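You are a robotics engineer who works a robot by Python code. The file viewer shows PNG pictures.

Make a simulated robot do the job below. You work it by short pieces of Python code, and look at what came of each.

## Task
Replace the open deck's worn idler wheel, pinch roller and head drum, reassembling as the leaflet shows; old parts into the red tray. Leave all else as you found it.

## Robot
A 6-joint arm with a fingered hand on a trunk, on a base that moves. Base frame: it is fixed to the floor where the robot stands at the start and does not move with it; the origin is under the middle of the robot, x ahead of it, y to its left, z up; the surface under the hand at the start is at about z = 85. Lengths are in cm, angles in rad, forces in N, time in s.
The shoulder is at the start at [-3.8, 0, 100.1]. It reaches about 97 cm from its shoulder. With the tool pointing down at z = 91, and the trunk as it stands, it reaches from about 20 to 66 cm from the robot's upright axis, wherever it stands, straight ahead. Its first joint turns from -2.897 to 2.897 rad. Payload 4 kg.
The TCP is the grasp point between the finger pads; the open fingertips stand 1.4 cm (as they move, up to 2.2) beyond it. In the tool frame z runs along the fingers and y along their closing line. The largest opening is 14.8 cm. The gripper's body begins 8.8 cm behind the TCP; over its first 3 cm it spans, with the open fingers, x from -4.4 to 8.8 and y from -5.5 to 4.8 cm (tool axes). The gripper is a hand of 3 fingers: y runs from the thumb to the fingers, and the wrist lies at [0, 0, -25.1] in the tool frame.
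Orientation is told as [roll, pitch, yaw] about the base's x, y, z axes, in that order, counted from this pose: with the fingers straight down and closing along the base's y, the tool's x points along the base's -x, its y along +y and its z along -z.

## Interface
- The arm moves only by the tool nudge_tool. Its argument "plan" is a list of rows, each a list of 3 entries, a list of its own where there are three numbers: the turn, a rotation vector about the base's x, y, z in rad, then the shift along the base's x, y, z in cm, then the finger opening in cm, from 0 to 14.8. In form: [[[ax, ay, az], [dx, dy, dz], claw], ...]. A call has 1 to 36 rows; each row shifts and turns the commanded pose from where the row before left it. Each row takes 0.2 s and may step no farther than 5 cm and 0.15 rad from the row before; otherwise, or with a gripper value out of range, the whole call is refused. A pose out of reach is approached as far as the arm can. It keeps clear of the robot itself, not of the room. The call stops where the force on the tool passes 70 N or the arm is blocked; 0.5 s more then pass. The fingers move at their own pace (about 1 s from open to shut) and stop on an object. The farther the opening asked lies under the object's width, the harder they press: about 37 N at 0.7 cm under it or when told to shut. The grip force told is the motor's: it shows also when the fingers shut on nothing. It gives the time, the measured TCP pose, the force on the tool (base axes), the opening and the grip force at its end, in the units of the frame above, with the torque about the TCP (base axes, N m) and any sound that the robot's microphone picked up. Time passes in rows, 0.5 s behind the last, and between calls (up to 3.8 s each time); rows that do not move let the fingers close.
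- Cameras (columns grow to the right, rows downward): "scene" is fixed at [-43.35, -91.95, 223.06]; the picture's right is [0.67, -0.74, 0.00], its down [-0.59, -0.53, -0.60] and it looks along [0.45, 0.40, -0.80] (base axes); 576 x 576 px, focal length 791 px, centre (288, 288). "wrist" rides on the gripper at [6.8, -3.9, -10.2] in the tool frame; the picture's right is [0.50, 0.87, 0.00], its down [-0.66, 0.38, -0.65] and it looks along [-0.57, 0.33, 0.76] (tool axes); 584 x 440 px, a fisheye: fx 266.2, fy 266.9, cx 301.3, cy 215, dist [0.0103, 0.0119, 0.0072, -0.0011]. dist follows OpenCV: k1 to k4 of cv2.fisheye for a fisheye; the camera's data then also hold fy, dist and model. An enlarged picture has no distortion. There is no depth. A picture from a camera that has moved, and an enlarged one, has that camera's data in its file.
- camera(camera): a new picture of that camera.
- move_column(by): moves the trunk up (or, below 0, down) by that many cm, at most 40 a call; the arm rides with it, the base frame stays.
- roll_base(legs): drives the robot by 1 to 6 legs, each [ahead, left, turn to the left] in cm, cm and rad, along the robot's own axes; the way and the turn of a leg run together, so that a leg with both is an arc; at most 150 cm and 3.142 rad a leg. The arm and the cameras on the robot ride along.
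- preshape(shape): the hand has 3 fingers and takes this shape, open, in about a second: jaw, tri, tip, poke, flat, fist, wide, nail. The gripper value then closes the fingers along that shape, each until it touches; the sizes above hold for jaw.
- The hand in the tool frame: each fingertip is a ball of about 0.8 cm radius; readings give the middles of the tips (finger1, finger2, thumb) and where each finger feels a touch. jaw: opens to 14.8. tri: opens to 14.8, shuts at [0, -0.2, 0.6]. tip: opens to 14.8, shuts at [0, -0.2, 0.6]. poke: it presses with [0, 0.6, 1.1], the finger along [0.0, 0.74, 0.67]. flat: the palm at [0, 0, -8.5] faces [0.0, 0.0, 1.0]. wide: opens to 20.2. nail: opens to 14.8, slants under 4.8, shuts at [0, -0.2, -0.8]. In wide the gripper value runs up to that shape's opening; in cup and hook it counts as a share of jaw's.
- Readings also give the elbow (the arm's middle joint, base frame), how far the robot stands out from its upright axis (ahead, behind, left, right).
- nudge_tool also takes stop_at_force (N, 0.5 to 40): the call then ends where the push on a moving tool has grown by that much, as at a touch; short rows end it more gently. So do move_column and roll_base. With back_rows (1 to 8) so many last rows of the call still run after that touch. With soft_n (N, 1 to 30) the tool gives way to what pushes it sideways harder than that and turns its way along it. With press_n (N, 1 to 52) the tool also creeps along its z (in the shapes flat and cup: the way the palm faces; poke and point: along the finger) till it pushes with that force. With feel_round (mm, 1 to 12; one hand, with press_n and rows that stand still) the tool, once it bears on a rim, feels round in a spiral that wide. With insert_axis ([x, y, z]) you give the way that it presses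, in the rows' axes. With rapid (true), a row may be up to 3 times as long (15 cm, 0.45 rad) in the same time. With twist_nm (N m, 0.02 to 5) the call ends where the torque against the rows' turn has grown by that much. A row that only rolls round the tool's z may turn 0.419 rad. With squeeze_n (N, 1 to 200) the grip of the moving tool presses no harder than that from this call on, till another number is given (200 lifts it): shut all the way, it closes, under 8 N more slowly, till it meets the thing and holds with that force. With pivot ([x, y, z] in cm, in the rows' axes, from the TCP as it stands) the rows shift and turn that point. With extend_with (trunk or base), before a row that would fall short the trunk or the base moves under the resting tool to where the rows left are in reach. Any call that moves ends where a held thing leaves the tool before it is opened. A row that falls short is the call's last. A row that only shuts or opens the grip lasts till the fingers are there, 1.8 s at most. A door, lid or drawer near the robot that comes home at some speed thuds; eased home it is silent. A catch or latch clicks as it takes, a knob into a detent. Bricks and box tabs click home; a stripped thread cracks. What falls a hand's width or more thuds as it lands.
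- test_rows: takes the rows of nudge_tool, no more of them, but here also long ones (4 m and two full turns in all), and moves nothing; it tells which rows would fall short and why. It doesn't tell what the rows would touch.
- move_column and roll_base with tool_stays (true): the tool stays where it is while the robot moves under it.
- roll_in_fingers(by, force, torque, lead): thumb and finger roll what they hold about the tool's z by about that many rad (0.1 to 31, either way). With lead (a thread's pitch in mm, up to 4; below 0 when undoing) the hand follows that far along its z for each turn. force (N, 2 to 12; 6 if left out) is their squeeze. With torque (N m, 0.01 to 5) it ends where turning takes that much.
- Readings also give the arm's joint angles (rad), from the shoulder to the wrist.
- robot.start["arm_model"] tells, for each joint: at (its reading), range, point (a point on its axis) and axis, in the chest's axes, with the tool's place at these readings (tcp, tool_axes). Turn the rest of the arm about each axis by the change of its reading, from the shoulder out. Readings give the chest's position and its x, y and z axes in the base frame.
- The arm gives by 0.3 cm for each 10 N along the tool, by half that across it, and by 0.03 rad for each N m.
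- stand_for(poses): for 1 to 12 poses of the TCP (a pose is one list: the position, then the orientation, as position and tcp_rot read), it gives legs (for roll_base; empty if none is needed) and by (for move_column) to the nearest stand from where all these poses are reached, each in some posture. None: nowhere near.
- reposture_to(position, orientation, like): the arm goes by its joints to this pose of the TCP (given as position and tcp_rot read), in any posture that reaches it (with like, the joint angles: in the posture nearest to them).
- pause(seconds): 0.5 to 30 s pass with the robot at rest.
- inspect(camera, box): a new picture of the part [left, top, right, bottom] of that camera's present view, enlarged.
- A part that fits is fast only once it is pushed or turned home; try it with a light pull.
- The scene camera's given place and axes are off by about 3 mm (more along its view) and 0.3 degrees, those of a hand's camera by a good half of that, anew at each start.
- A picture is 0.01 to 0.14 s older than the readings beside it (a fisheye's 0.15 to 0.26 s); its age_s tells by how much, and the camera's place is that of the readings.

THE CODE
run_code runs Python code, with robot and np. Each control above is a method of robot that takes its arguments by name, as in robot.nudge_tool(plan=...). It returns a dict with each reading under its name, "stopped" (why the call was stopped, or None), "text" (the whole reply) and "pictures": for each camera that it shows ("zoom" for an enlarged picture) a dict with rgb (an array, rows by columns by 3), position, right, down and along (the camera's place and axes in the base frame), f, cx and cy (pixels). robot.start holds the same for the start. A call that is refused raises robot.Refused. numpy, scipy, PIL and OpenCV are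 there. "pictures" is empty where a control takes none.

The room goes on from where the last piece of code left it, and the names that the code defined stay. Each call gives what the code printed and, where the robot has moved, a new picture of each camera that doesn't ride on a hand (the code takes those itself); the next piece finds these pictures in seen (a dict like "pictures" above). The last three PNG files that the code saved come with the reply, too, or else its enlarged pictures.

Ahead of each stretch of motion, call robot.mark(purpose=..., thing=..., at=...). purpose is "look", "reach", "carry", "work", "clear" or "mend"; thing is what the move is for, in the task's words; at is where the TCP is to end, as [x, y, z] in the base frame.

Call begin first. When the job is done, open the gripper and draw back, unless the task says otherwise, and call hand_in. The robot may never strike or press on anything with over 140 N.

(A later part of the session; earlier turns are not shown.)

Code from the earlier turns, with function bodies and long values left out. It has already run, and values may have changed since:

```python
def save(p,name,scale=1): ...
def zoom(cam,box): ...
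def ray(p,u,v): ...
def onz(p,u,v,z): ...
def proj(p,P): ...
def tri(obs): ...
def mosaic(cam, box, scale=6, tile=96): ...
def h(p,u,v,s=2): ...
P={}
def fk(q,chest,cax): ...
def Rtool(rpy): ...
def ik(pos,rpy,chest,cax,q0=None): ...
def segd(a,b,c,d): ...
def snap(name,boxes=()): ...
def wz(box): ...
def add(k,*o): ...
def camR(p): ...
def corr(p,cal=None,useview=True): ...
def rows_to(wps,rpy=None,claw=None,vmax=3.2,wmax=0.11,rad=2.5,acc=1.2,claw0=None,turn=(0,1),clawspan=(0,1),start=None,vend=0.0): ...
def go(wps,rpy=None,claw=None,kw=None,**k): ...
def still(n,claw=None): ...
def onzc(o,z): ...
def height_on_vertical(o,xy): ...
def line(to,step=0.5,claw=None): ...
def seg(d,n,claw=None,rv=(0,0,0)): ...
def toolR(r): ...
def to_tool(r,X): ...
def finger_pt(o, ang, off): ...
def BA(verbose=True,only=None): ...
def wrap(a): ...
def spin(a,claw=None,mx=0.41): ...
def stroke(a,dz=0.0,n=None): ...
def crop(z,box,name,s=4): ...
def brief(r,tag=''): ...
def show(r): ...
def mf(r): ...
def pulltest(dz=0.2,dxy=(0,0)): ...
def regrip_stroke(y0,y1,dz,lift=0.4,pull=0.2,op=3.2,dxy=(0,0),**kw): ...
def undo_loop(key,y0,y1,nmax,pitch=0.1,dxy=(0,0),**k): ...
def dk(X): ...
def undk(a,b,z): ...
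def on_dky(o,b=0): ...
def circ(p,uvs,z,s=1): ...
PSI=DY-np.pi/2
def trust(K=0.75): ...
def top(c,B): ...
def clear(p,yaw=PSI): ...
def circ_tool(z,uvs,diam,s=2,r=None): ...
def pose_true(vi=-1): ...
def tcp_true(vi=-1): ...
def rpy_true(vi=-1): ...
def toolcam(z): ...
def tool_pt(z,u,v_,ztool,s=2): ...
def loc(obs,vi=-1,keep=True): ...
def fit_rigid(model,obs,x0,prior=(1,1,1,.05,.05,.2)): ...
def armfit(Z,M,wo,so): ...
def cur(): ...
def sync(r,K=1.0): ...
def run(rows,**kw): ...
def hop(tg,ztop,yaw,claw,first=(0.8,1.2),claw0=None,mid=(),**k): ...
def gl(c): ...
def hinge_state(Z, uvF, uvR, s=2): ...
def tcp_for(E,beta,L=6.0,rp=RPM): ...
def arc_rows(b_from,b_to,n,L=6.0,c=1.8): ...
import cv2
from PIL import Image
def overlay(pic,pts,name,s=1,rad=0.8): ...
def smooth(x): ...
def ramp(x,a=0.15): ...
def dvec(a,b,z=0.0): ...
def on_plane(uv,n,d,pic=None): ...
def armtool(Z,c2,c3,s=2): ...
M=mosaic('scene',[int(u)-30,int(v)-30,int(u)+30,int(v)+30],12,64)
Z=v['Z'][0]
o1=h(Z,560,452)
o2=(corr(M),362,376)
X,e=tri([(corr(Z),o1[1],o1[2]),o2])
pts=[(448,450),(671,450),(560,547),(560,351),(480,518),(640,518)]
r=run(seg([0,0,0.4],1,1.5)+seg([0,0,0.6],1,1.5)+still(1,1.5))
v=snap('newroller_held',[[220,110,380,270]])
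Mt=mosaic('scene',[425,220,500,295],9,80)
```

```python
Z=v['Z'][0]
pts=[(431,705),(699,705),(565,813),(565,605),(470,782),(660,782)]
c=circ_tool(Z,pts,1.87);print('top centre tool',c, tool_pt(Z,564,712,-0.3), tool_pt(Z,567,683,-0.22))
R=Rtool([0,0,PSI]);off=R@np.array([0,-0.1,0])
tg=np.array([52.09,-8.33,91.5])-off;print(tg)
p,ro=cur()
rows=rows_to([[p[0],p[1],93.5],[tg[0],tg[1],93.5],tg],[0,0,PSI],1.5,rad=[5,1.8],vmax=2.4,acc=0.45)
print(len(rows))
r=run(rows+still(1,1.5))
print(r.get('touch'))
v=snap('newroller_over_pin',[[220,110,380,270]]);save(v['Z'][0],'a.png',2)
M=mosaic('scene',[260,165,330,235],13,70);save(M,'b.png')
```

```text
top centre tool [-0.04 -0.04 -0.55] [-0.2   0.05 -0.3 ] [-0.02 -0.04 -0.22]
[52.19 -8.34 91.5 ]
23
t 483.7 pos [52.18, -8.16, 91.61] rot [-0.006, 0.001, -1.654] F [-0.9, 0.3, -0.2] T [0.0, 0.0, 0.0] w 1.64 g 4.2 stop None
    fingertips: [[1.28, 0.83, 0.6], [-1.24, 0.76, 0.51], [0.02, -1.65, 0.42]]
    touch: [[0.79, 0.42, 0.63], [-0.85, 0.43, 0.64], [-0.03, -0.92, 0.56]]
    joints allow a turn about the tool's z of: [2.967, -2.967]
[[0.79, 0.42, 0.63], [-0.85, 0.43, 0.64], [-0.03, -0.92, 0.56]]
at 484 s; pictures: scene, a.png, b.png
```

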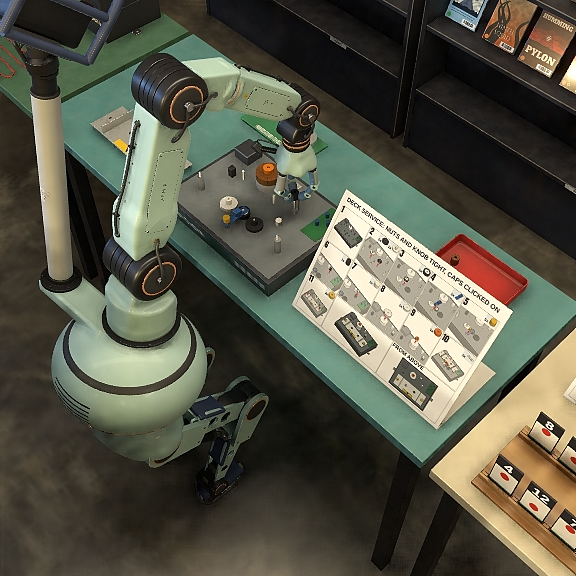

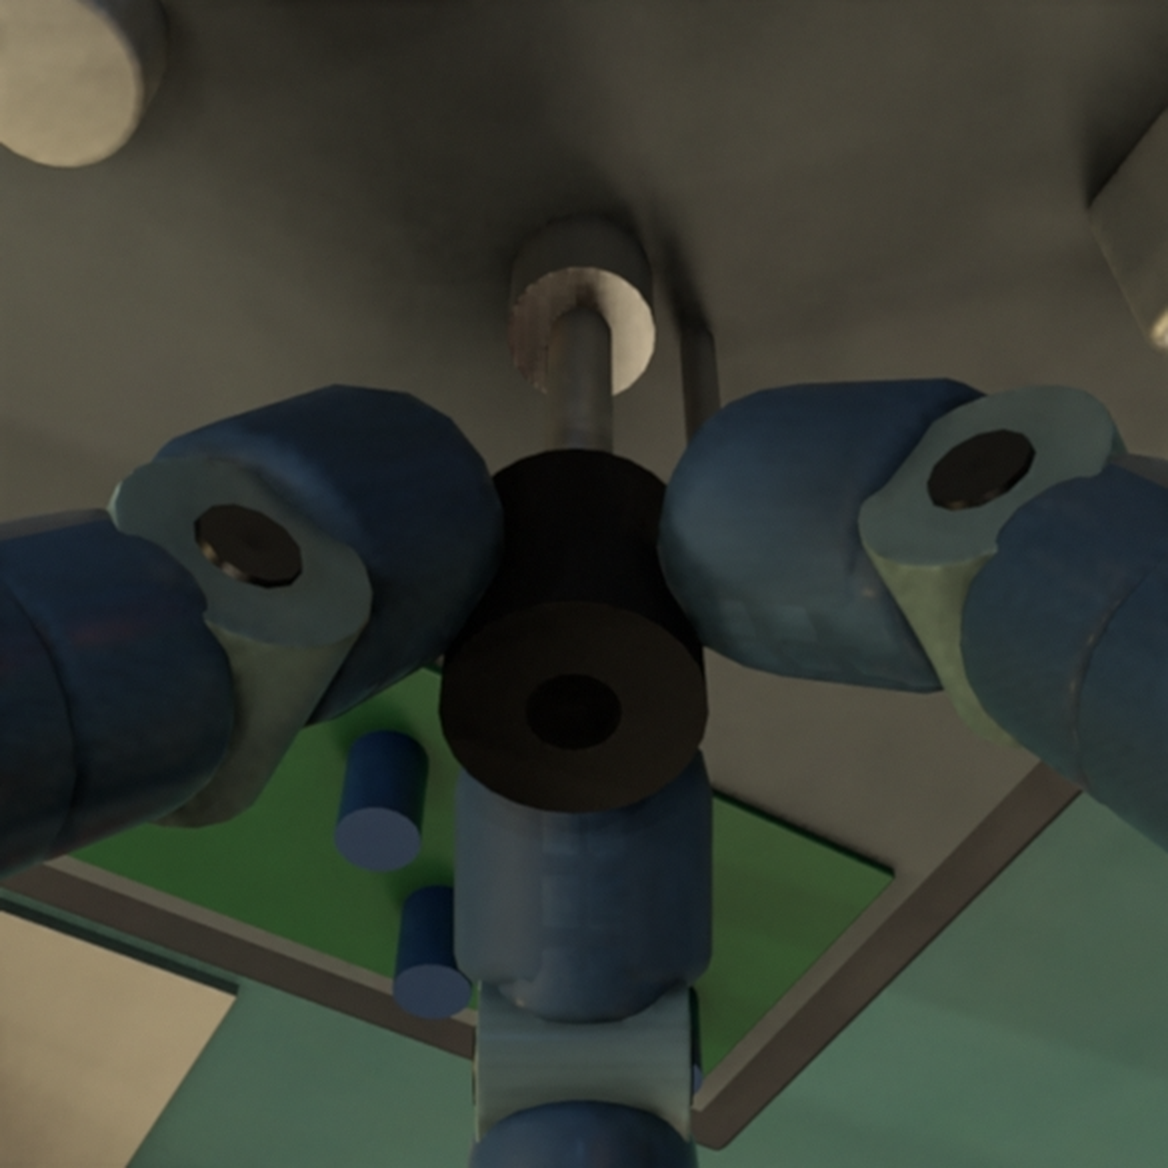

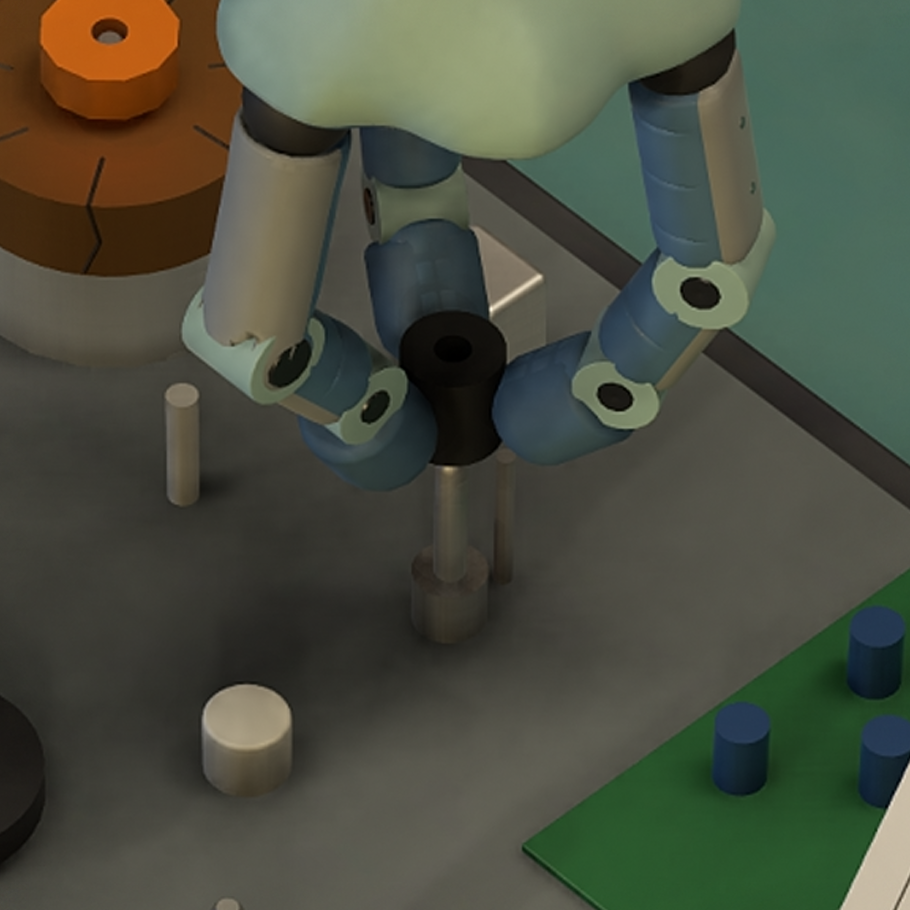

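```python
def gam(pic,box,name,s=3,g=0.55):
    im=pic['rgb'][box[1]:box[3],box[0]:box[2]].astype(float)/255
    im=cv2.resize((np.clip(im,0,1)**g*255).astype(np.uint8),None,fx=s,fy=s,interpolation=cv2.INTER_CUBIC)
    Image.fromarray(im).save(name)
Z=v['Z'][0]
gam(Z,[190,90,390,420],'a.png',4)
gam(M,[370,290,540,660],'b.png',3)
g=Z['rgb'].astype(float).sum(2)
# bottom rim of the roller against the floor / pin
pts=[]
for x in range(252,330,4):
    col=g[215:255,x];d=np.diff(col);j=np.argmin(d);pts.append((x,215+j+0.5))
print(pts)
```

```text
[(252, np.float64(233.5)), (256, np.float64(231.5)), (260, np.float64(229.5)), (264, np.float64(227.5)), (268, np.float64(226.5)), (272, np.float64(225.5)), (276, np.float64(224.5)), (280, np.float64(224.5)), (284, np.float64(223.5)), (288, np.float64(223.5)), (292, np.float64(224.5)), (296, np.float64(224.5)), (300, np.float64(224.5)), (304, np.float64(225.5)), (308, np.float64(227.5)), (312, np.float64(228.5)), (316, np.float64(230.5)), (320, np.float64(232.5)), (324, np.float64(234.5)), (328, np.float64(237.5))]
at 484 s; pictures: a.png, b.png
```

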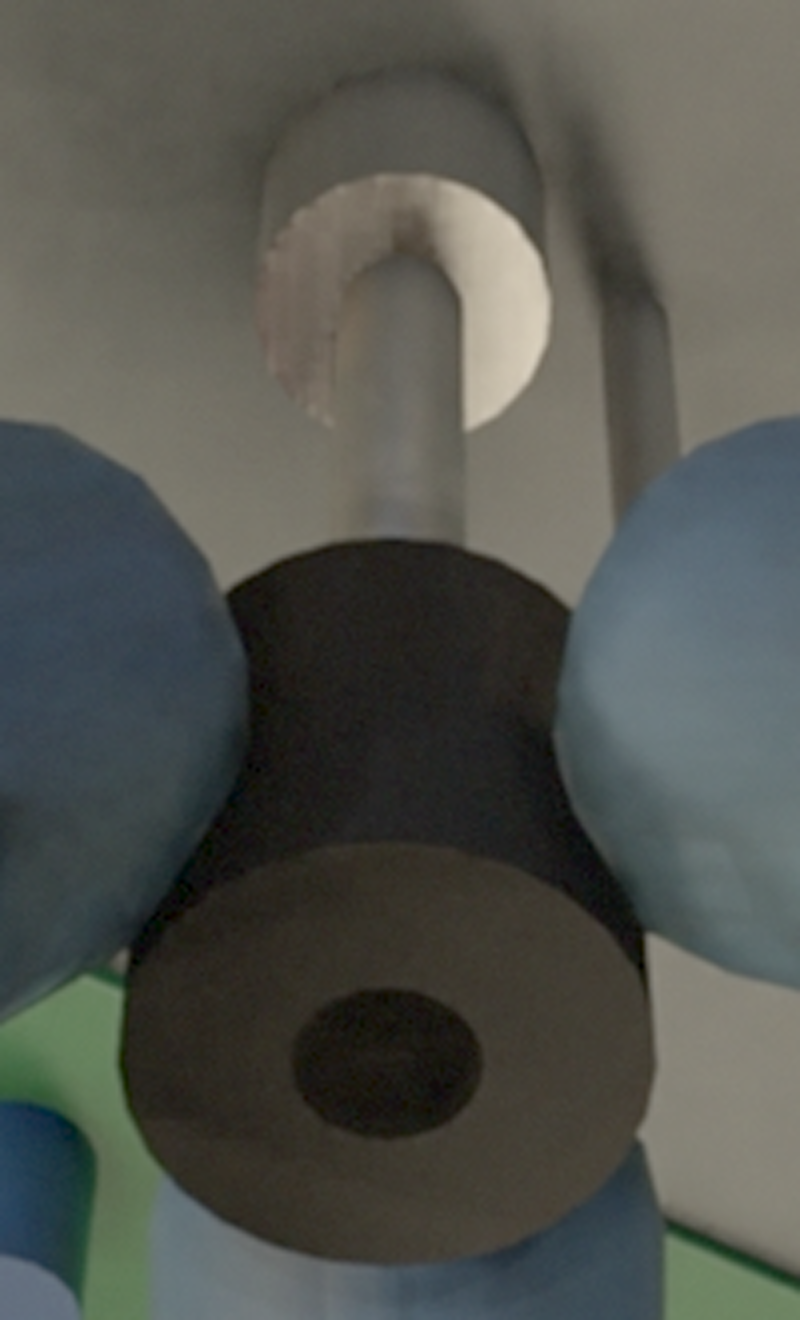

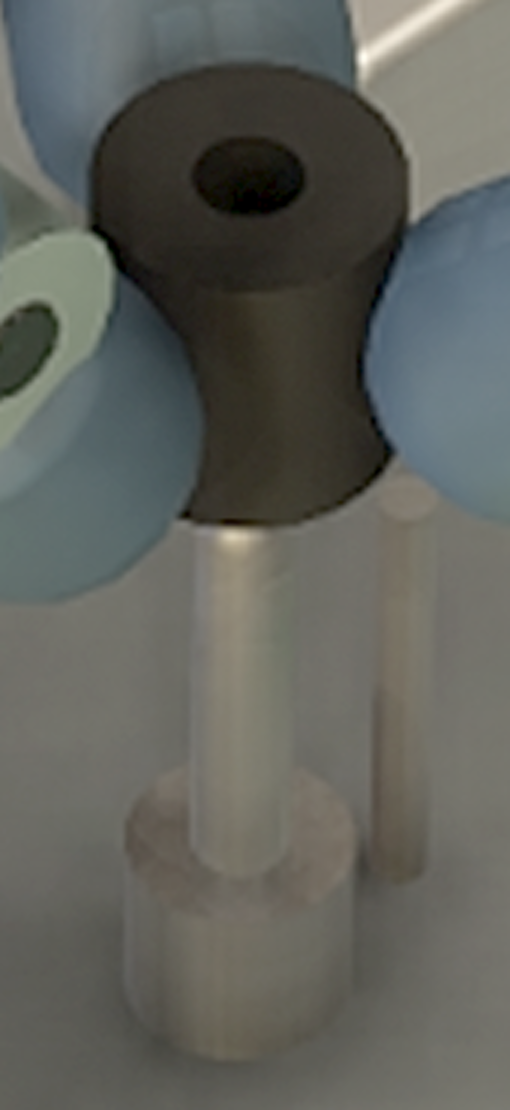

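```python
robot.mark(purpose="carry",thing="new pinch roller onto its pin",at=[52.15,-8.25,87.9])
r=run(seg([0.015,0.008,-0.5],1,1.5)+seg([0,0,-1.0],4,1.5)+seg([0,0,-2.0],4,1.5)+seg([0,0,-0.45],3,1.5),stop_at_force=2.5)
print(r.get('touch'))
v=snap('newroller_on_pin',[[220,110,380,270]]);save(v['Z'][0],'a.png',2)
M=mosaic('scene',[260,165,330,235],13,70);save(M,'b.png')
```

```text
t 486.4 pos [52.11, -8.31, 87.86] rot [-0.005, -0.001, -1.653] F [-0.5, -1.2, -1.3] T [-0.01, -0.03, 0.03] w 1.63 g 4.1 stop stopped in row 11: the force on the tool changed by as much as was asked; the commanded pose now lies on the row's line, as far along as the tool got
    fingertips: [[1.32, 0.69, 0.56], [-1.31, 0.77, 0.66], [0.02, -1.65, 0.42]]
    touch: [[0.84, 0.38, 0.43], [-0.82, 0.41, 0.63], [-0.16, -0.89, 0.54]]
    joints allow a turn about the tool's z of: [2.967, -2.967]
    stopped in row 11: the force on the tool changed by as much as was asked; the commanded pose now lies on the row's line, as far along as the tool got
[[0.84, 0.38, 0.43], [-0.82, 0.41, 0.63], [-0.16, -0.89, 0.54]]
at 486 s; pictures: scene, a.png, b.png
```

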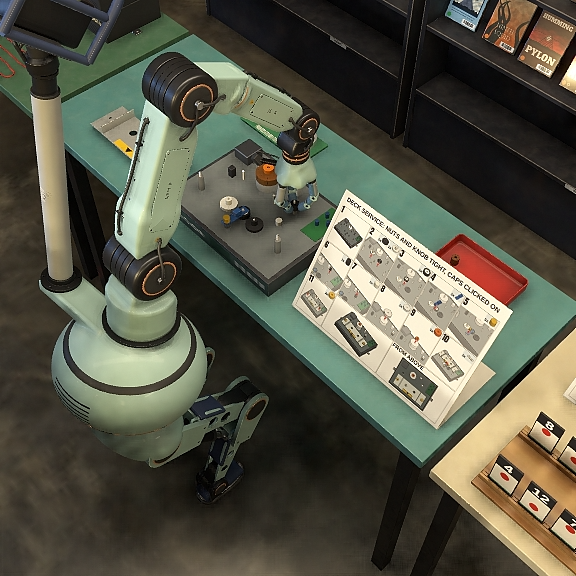

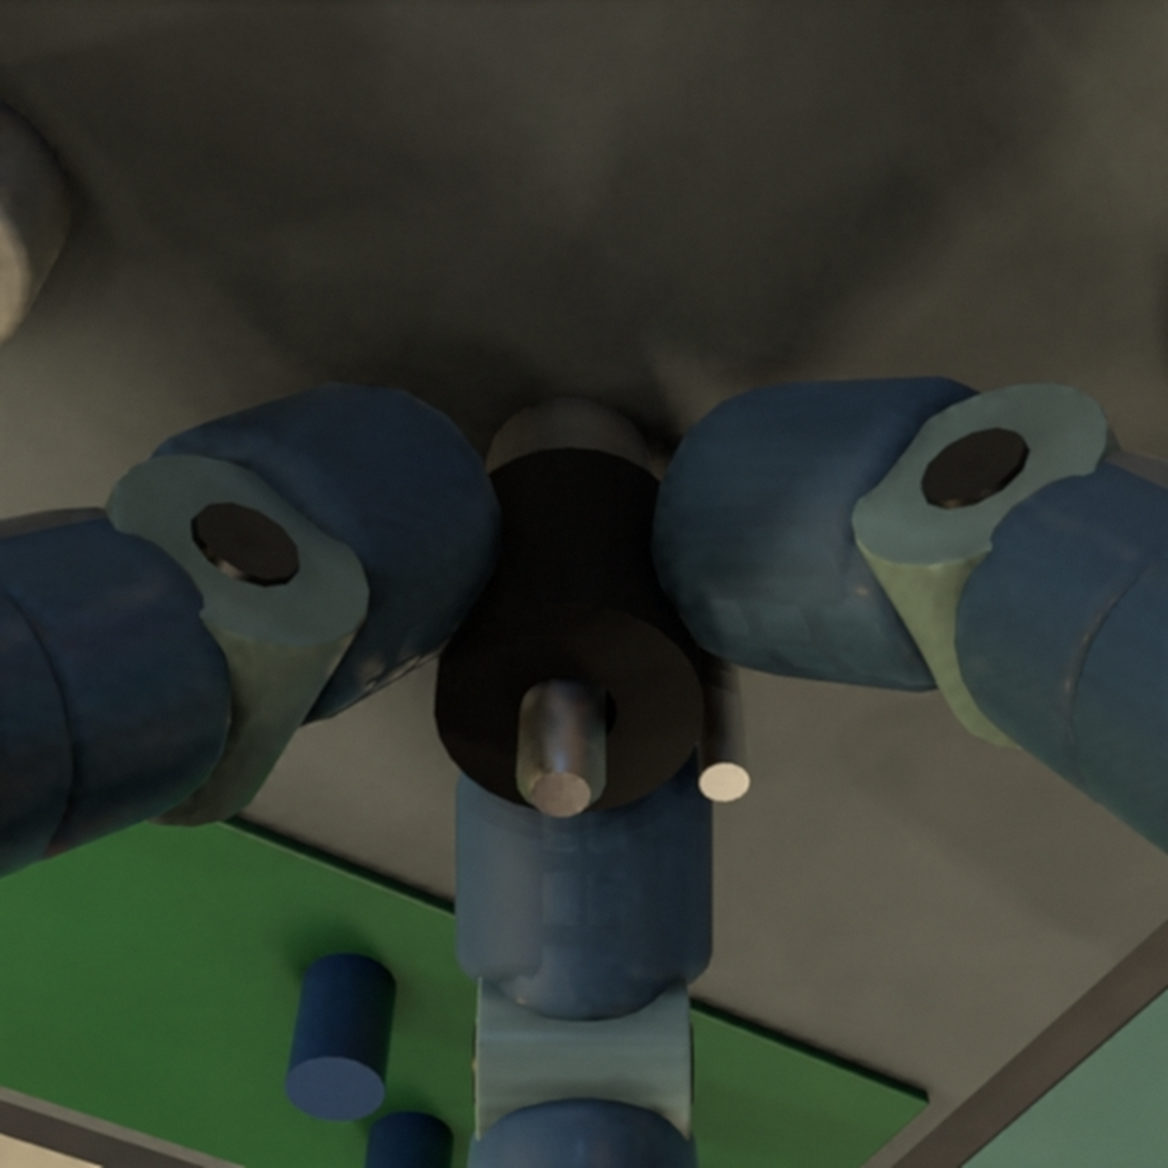

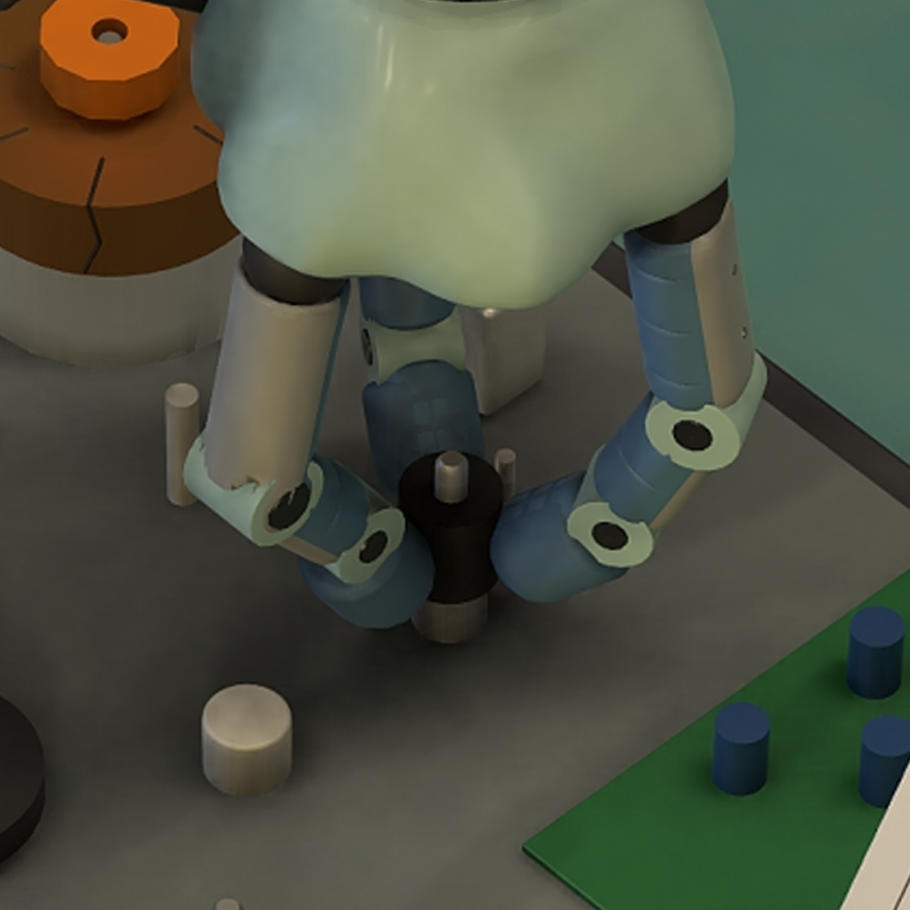

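```python
X=onzc((M,247,716),86.4);print(X,P['capWpark'])
robot.mark(purpose="clear",thing="new pinch roller on its pin",at=[52.1,-8.3,91.2])
r=run(still(1,2.2)+still(3,2.8))
print(r.get('touch'))
if not r.get('touch'):
    tg=np.array([46.97,-8.04,88.7])
    robot.mark(purpose="reach",thing="white cap",at=tg.tolist())
    r=run(hop(tg,91.6,PSI,2.7,first=(0.7,1.2),rad=[0.8,1.8],vmax=2.2))
    v=snap('capW_hover',[[220,110,380,270]]);save(v['Z'][0],'a.png',2)
    M=mosaic('scene',[260,165,330,235],13,70);save(M,'b.png')
```

```text
[46.96 -8.08 86.4 ] [46.95 -8.06 86.4 ]
t 488.0 pos [52.11, -8.3, 87.88] rot [-0.005, -0.001, -1.653] F [-0.5, 0.7, 0.5] T [-0.02, 0.02, -0.02] w 2.85 g 0.0 stop None
    mean force: [0.08, -0.4, -0.18]
    fingertips: [[1.86, 1.11, 0.61], [-1.85, 1.08, 0.59], [-0.05, -2.23, 0.65]]
    joints allow a turn about the tool's z of: [2.967, -2.967]
None
t 489.9 pos [47.04, -8.04, 88.81] rot [0.002, 0.0, -1.648] F [-0.7, 0.3, -0.7] T [0.01, 0.03, 0.01] w 2.85 g 0.0 stop None
    fingertips: [[1.79, 1.09, 0.58], [-1.85, 1.08, 0.59], [-0.05, -2.23, 0.65]]
    joints allow a turn about the tool's z of: [2.967, -2.967]
at 490 s; pictures: scene, a.png, b.png
```

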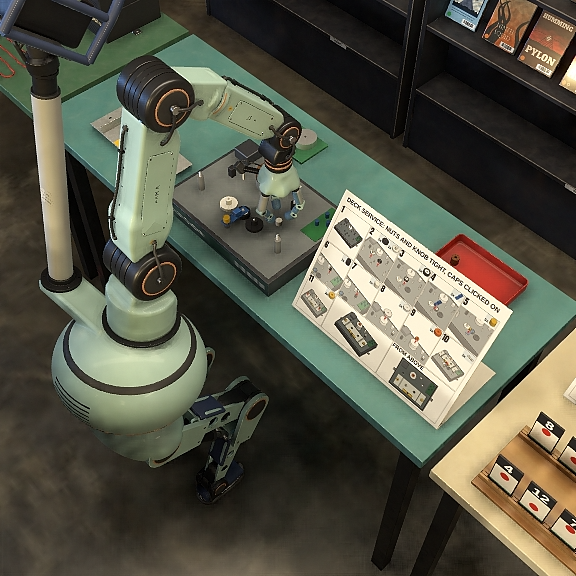

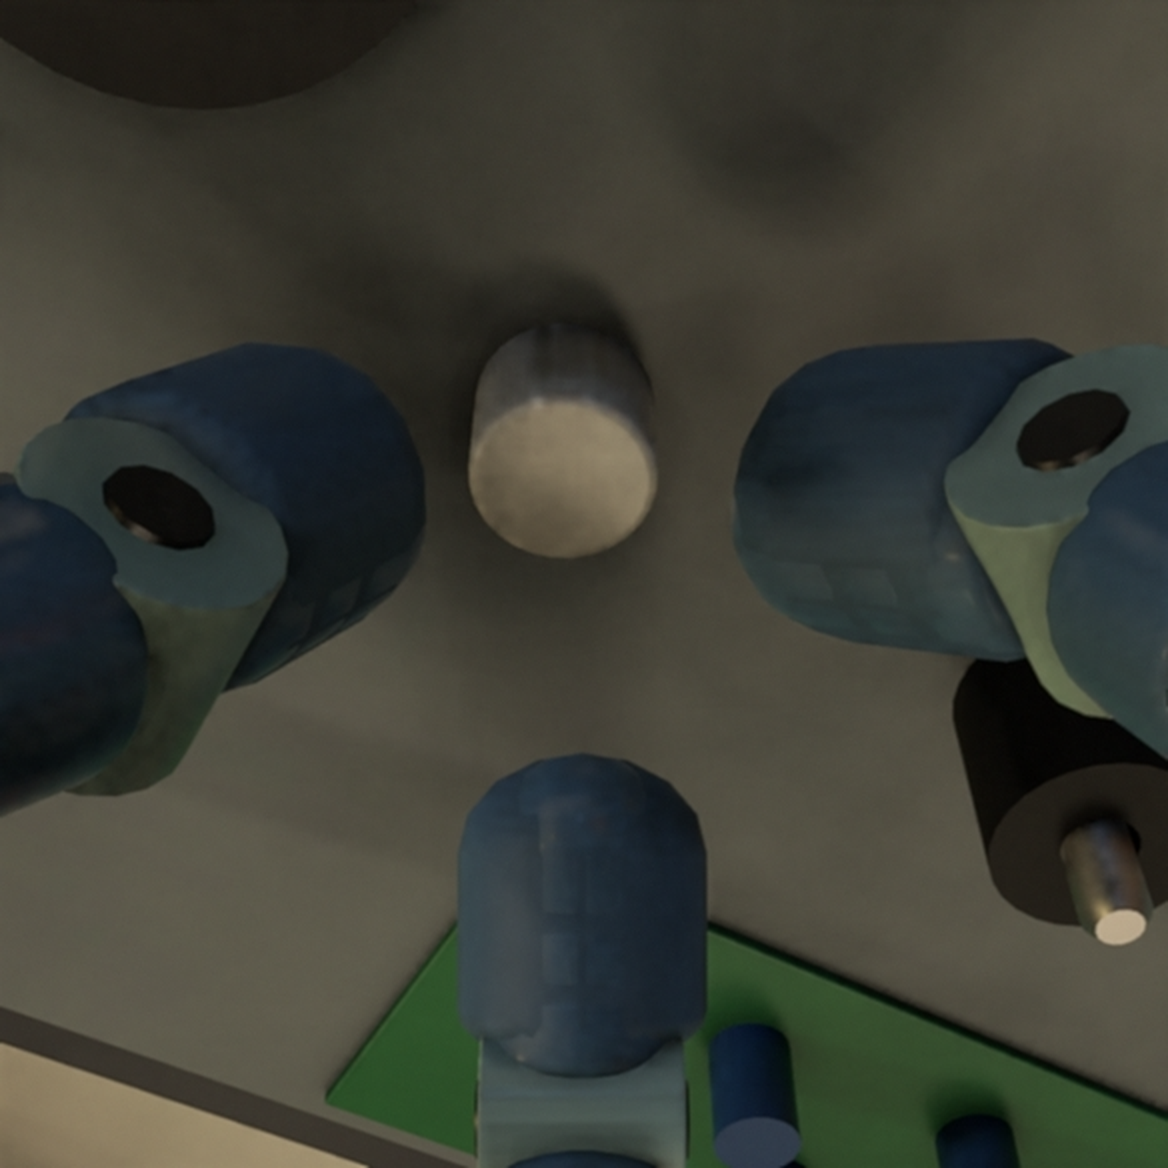

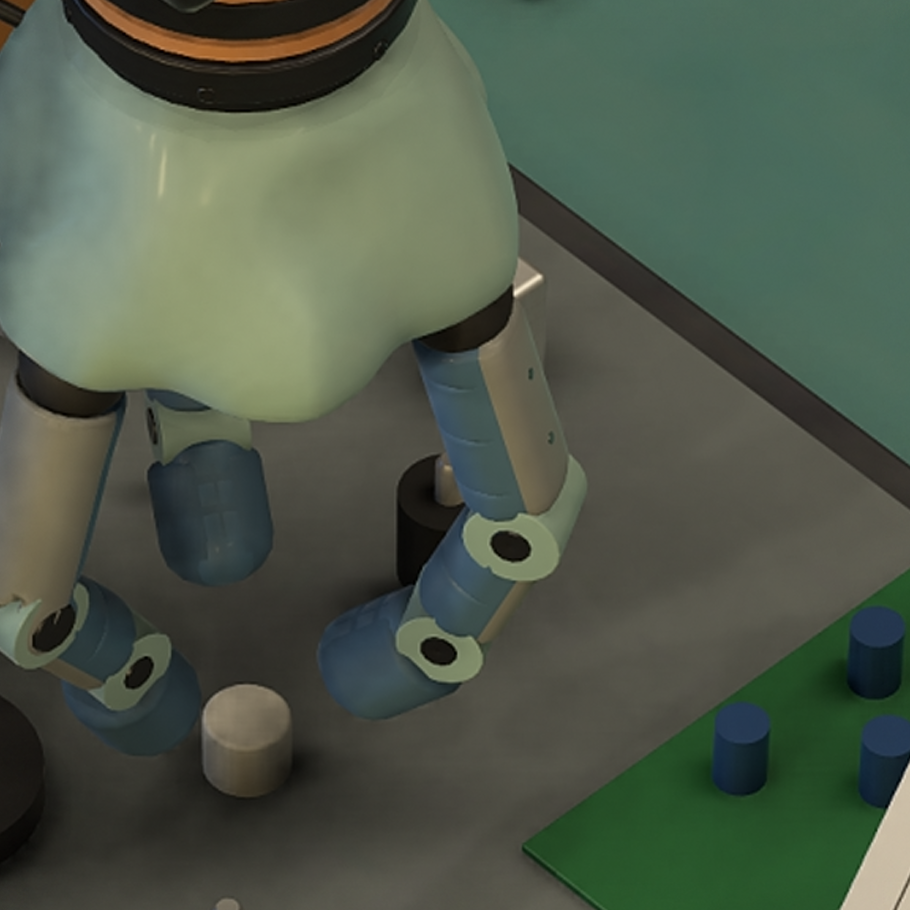

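```python
Z=v['Z'][0]
c=tool_pt(Z,563,478,88.78-86.4);print(c)
R=Rtool([0,0,PSI]);d=R@np.array([c[0],c[1]+0.03,0]);print(d)
d=np.clip(d,-0.15,0.15)
robot.mark(purpose="reach",thing="white cap",at=[46.95,-8.05,86.55])
r=run(seg([d[0],d[1],-0.5],1,2.6)+seg([0,0,-1.0],2,2.6)+seg([0,0,-0.95],5,2.6),stop_at_force=4)
r=run(still(1,2.1)+still(1,1.7)+still(3,1.25),squeeze_n=4)
robot.mark(purpose="carry",thing="white cap",at=[52.1,-8.3,90.9])
r=run(seg([0,0,0.3],1,1.25)+seg([0,0,0.6],1,1.25)+still(1,1.25))
v=snap('capW_held',[[220,110,380,270]]);save(v['Z'][0],'a.png',2)
M=mosaic('scene',[260,165,330,235],13,70);save(M,'b.png')
```

```text
[ 0.04 -0.13  2.38]
[-0.1   0.05  0.  ]
t 492.2 pos [46.91, -7.87, 86.6] rot [0.002, 0.0, -1.648] F [0.0, 0.2, 0.9] T [0.0, 0.03, -0.03] w 2.6 g 0.1 stop stopped in row 8: the force on the tool changed by as much as was asked; the commanded pose now lies on the row's line, as far along as the tool got
    fingertips: [[1.85, 0.99, 0.57], [-1.76, 1.06, 0.62], [-0.05, -2.11, 0.54]]
    touch: [-, -, [0.0, -2.3, 1.49]]
    joints allow a turn about the tool's z of: [2.967, -2.967]
    stopped in row 8: the force on the tool changed by as much as was asked; the commanded pose now lies on the row's line, as far along as the tool got
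t 494.4 pos [46.91, -7.87, 86.6] rot [0.002, 0.0, -1.648] F [0.3, 0.2, 0.2] T [-0.02, 0.02, -0.01] w 1.87 g 4.1 stop None
    mean force: [0.17, 0.11, 0.03]
    fingertips: [[1.18, 0.68, 0.56], [-1.19, 0.7, 0.41], [0.04, -1.59, 0.49]]
    touch: [[0.68, 0.28, 0.52], [-0.52, 0.32, 0.4], [0.14, -0.88, 0.41]]
    joints allow a turn about the tool's z of: [2.967, -2.967]
t 495.1 pos [46.77, -7.96, 87.49] rot [0.004, 0.0, -1.648] F [-1.3, 0.5, -0.8] T [-0.01, -0.01, 0.01] w 1.88 g 3.6 stop None
    fingertips: [[1.18, 0.68, 0.56], [-1.13, 0.71, 0.55], [0.04, -1.59, 0.49]]
    touch: [[0.64, 0.27, 0.48], [-0.69, 0.43, 0.52], [0.16, -0.84, 0.5]]
    joints allow a turn about the tool's z of: [2.967, -2.967]
at 495 s; pictures: scene, a.png, b.png
```

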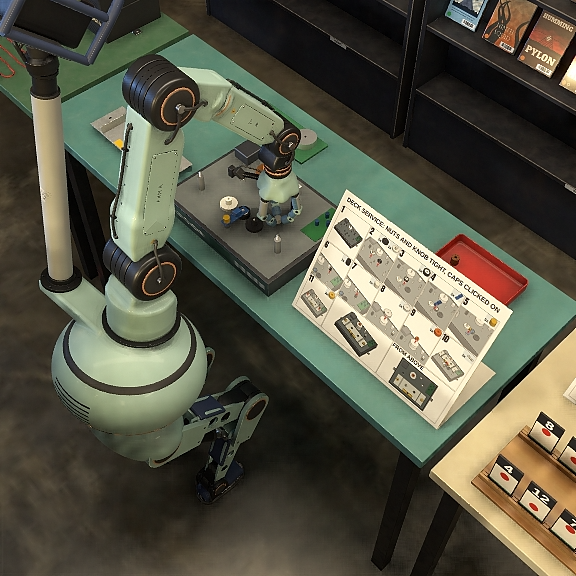

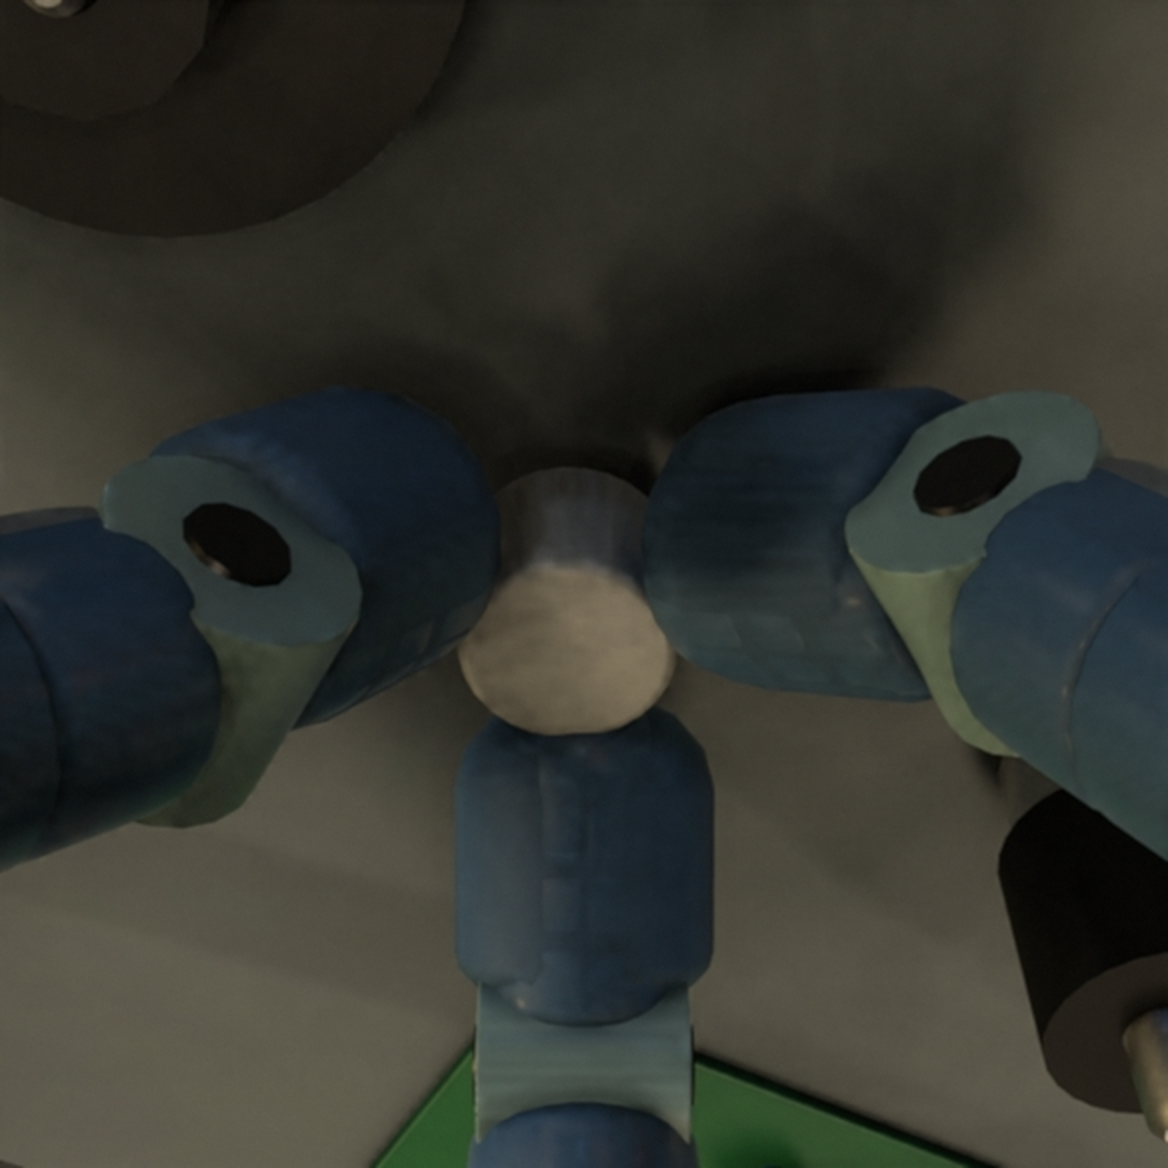

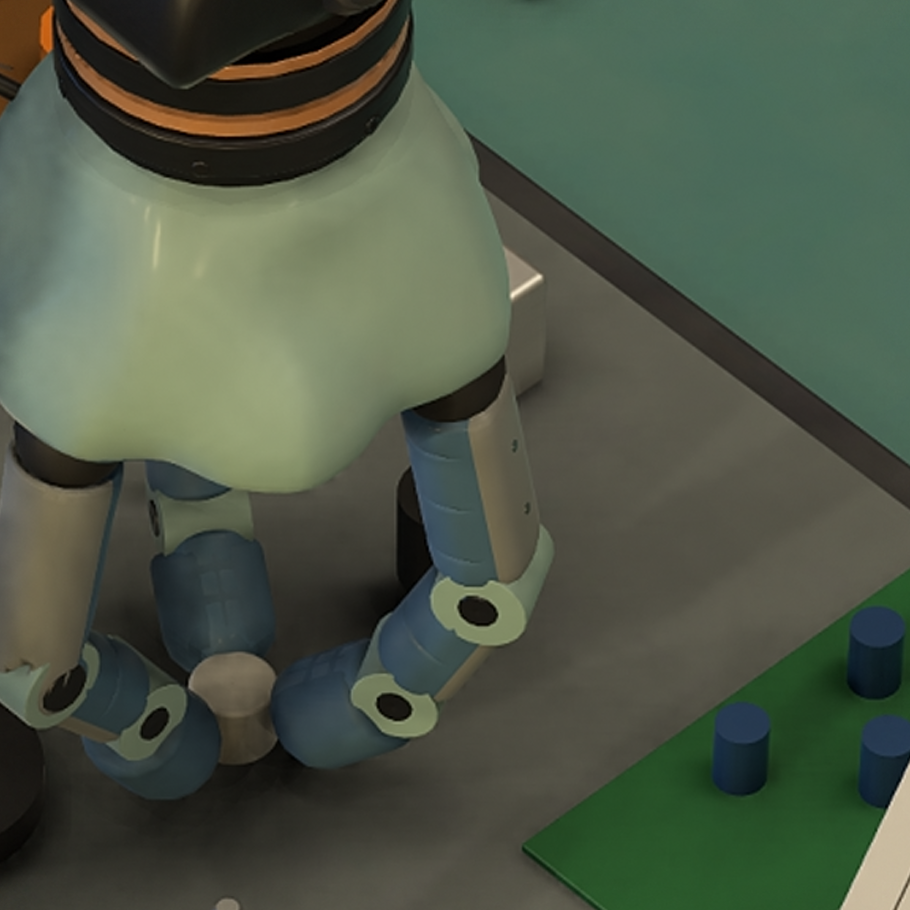

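```python
Z=v['Z'][0]
c=tool_pt(Z,567,648,0.2);print(c)
off=Rtool([0,0,PSI])@np.array([c[0],c[1],0])
tg=np.array([52.09,-8.33,91.0])-off;print(tg)
p,ro=cur()
rows=rows_to([[p[0],p[1],91.7],[tg[0],tg[1],91.7],tg],[0,0,PSI],1.25,rad=[1.5,0.6],vmax=1.6,acc=0.4)
r=run(rows+still(1,1.25))
v=snap('capW_over_pin',[[220,110,380,270]]);save(v['Z'][0],'c.png',2)
M=mosaic('scene',[260,165,330,235],13,70)
gam(v['Z'][0],[190,120,390,400],'a.png',4)
gam(M,[370,320,540,660],'b.png',3)
```

```text
[-0.02 -0.04  0.2 ]
[52.13 -8.31 91.  ]
t 497.3 pos [52.22, -8.37, 90.88] rot [0.002, 0.0, -1.648] F [-0.7, -0.2, -0.5] T [0.0, -0.01, 0.0] w 1.88 g 3.5 stop None
    fingertips: [[1.26, 0.71, 0.44], [-1.13, 0.71, 0.55], [0.04, -1.59, 0.49]]
    touch: [[0.66, 0.33, 0.48], [-0.57, 0.3, 0.49], [0.0, -1.01, 0.41]]
    joints allow a turn about the tool's z of: [2.967, -2.967]
at 497 s; pictures: scene, c.png, a.png, b.png
```

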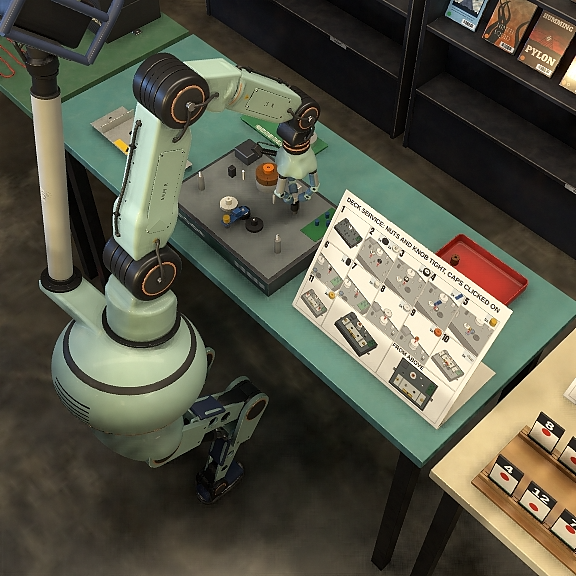

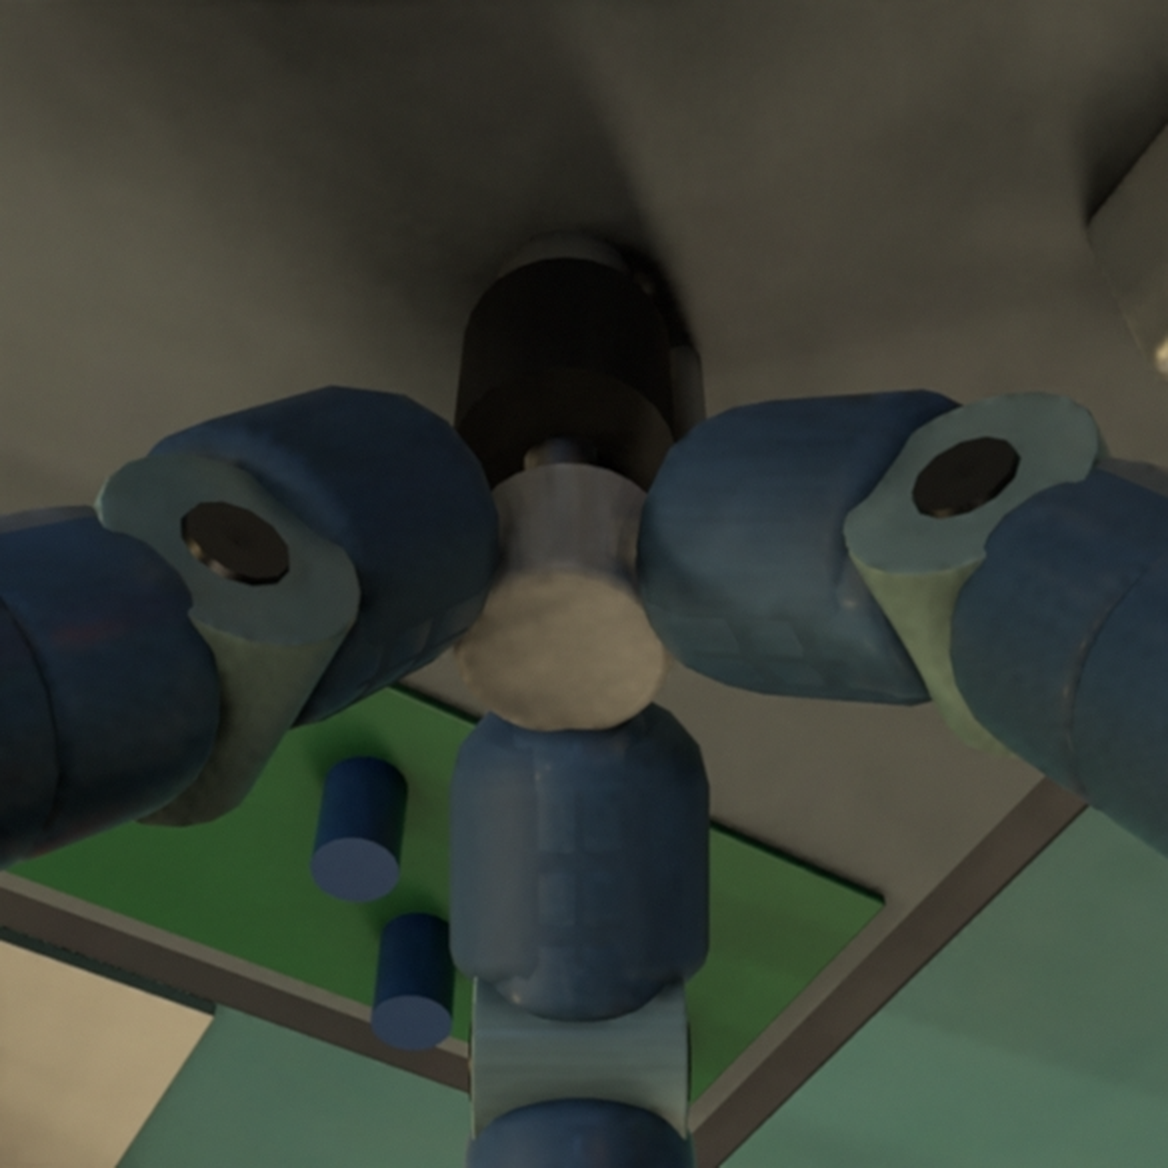

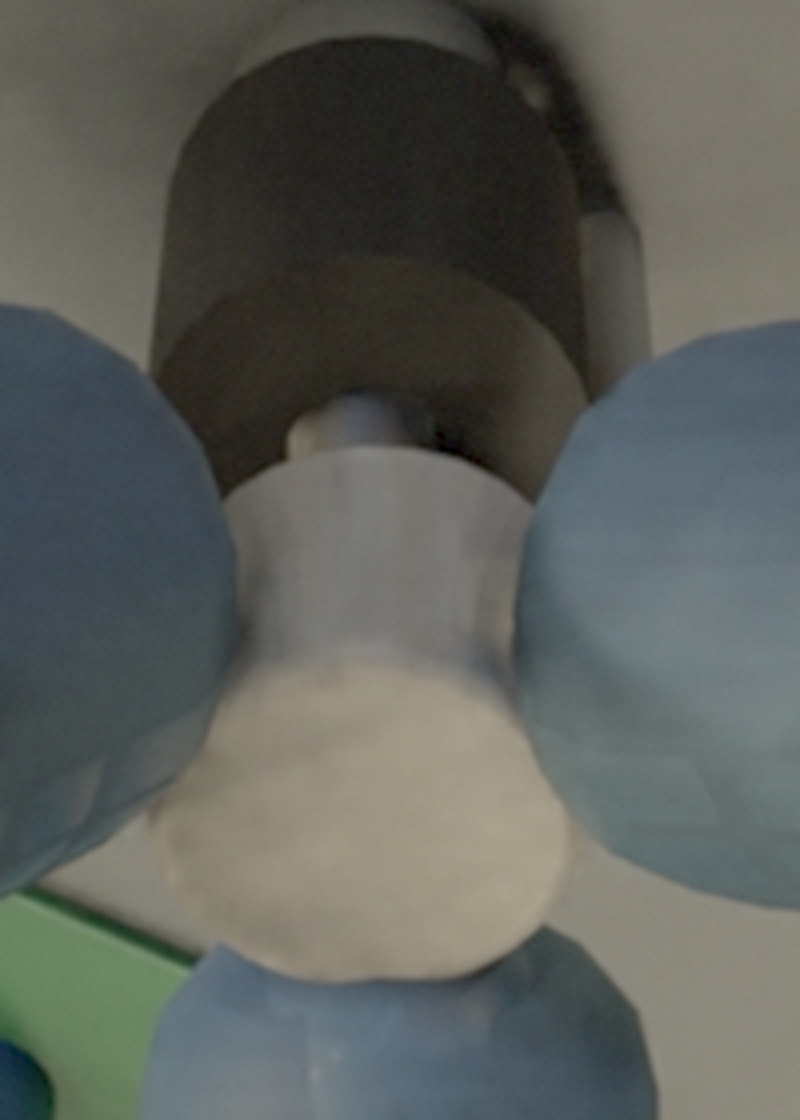

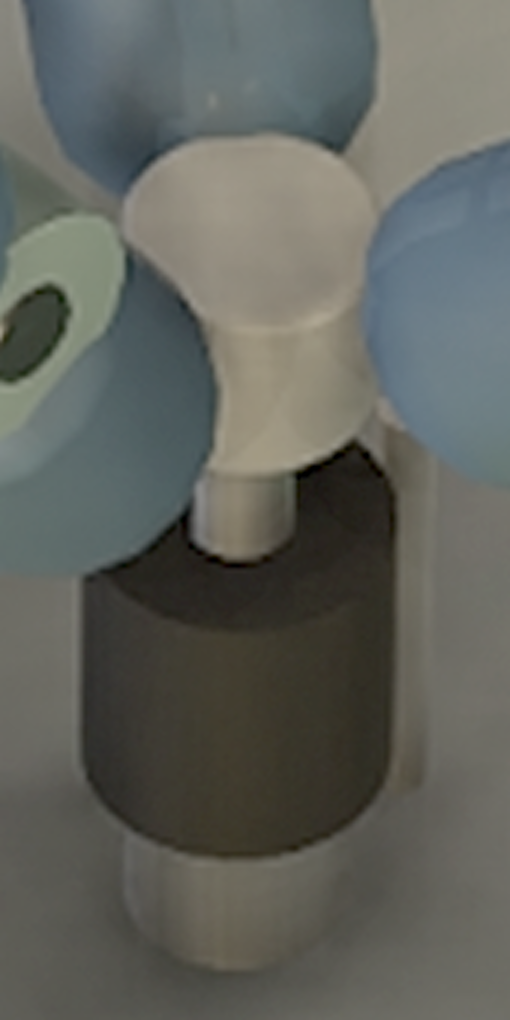

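```python
robot.mark(purpose="carry",thing="white cap onto the roller pin",at=[52.12,-8.33,89.9])
r=run(seg([-0.045,0.005,-0.1],1,1.25)+seg([0,0,-1.2],8,1.25),stop_at_force=2.5)
v=snap('capW_on_pin',[[220,110,380,270]]);save(v['Z'][0],'a.png',2)
M=mosaic('scene',[260,165,330,235],13,70);save(M,'b.png')
```

```text
t 499.8 pos [52.11, -8.42, 89.79] rot [0.002, 0.0, -1.648] F [1.3, -1.1, 1.2] T [0.01, 0.0, 0.0] w 1.81 g 4.0 stop stopped in row 9: the force on the tool changed by as much as was asked; the commanded pose now lies on the row's line, as far along as the tool got
    fingertips: [[1.15, 0.74, 0.48], [-1.23, 0.75, 0.43], [0.04, -1.59, 0.49]]
    touch: [[0.71, 0.27, 0.38], [-0.62, 0.28, 0.41], [0.07, -0.94, 0.59]]
    joints allow a turn about the tool's z of: [2.967, -2.967]
    stopped in row 9: the force on the tool changed by as much as was asked; the commanded pose now lies on the row's line, as far along as the tool got
at 500 s; pictures: scene, a.png, b.png
```

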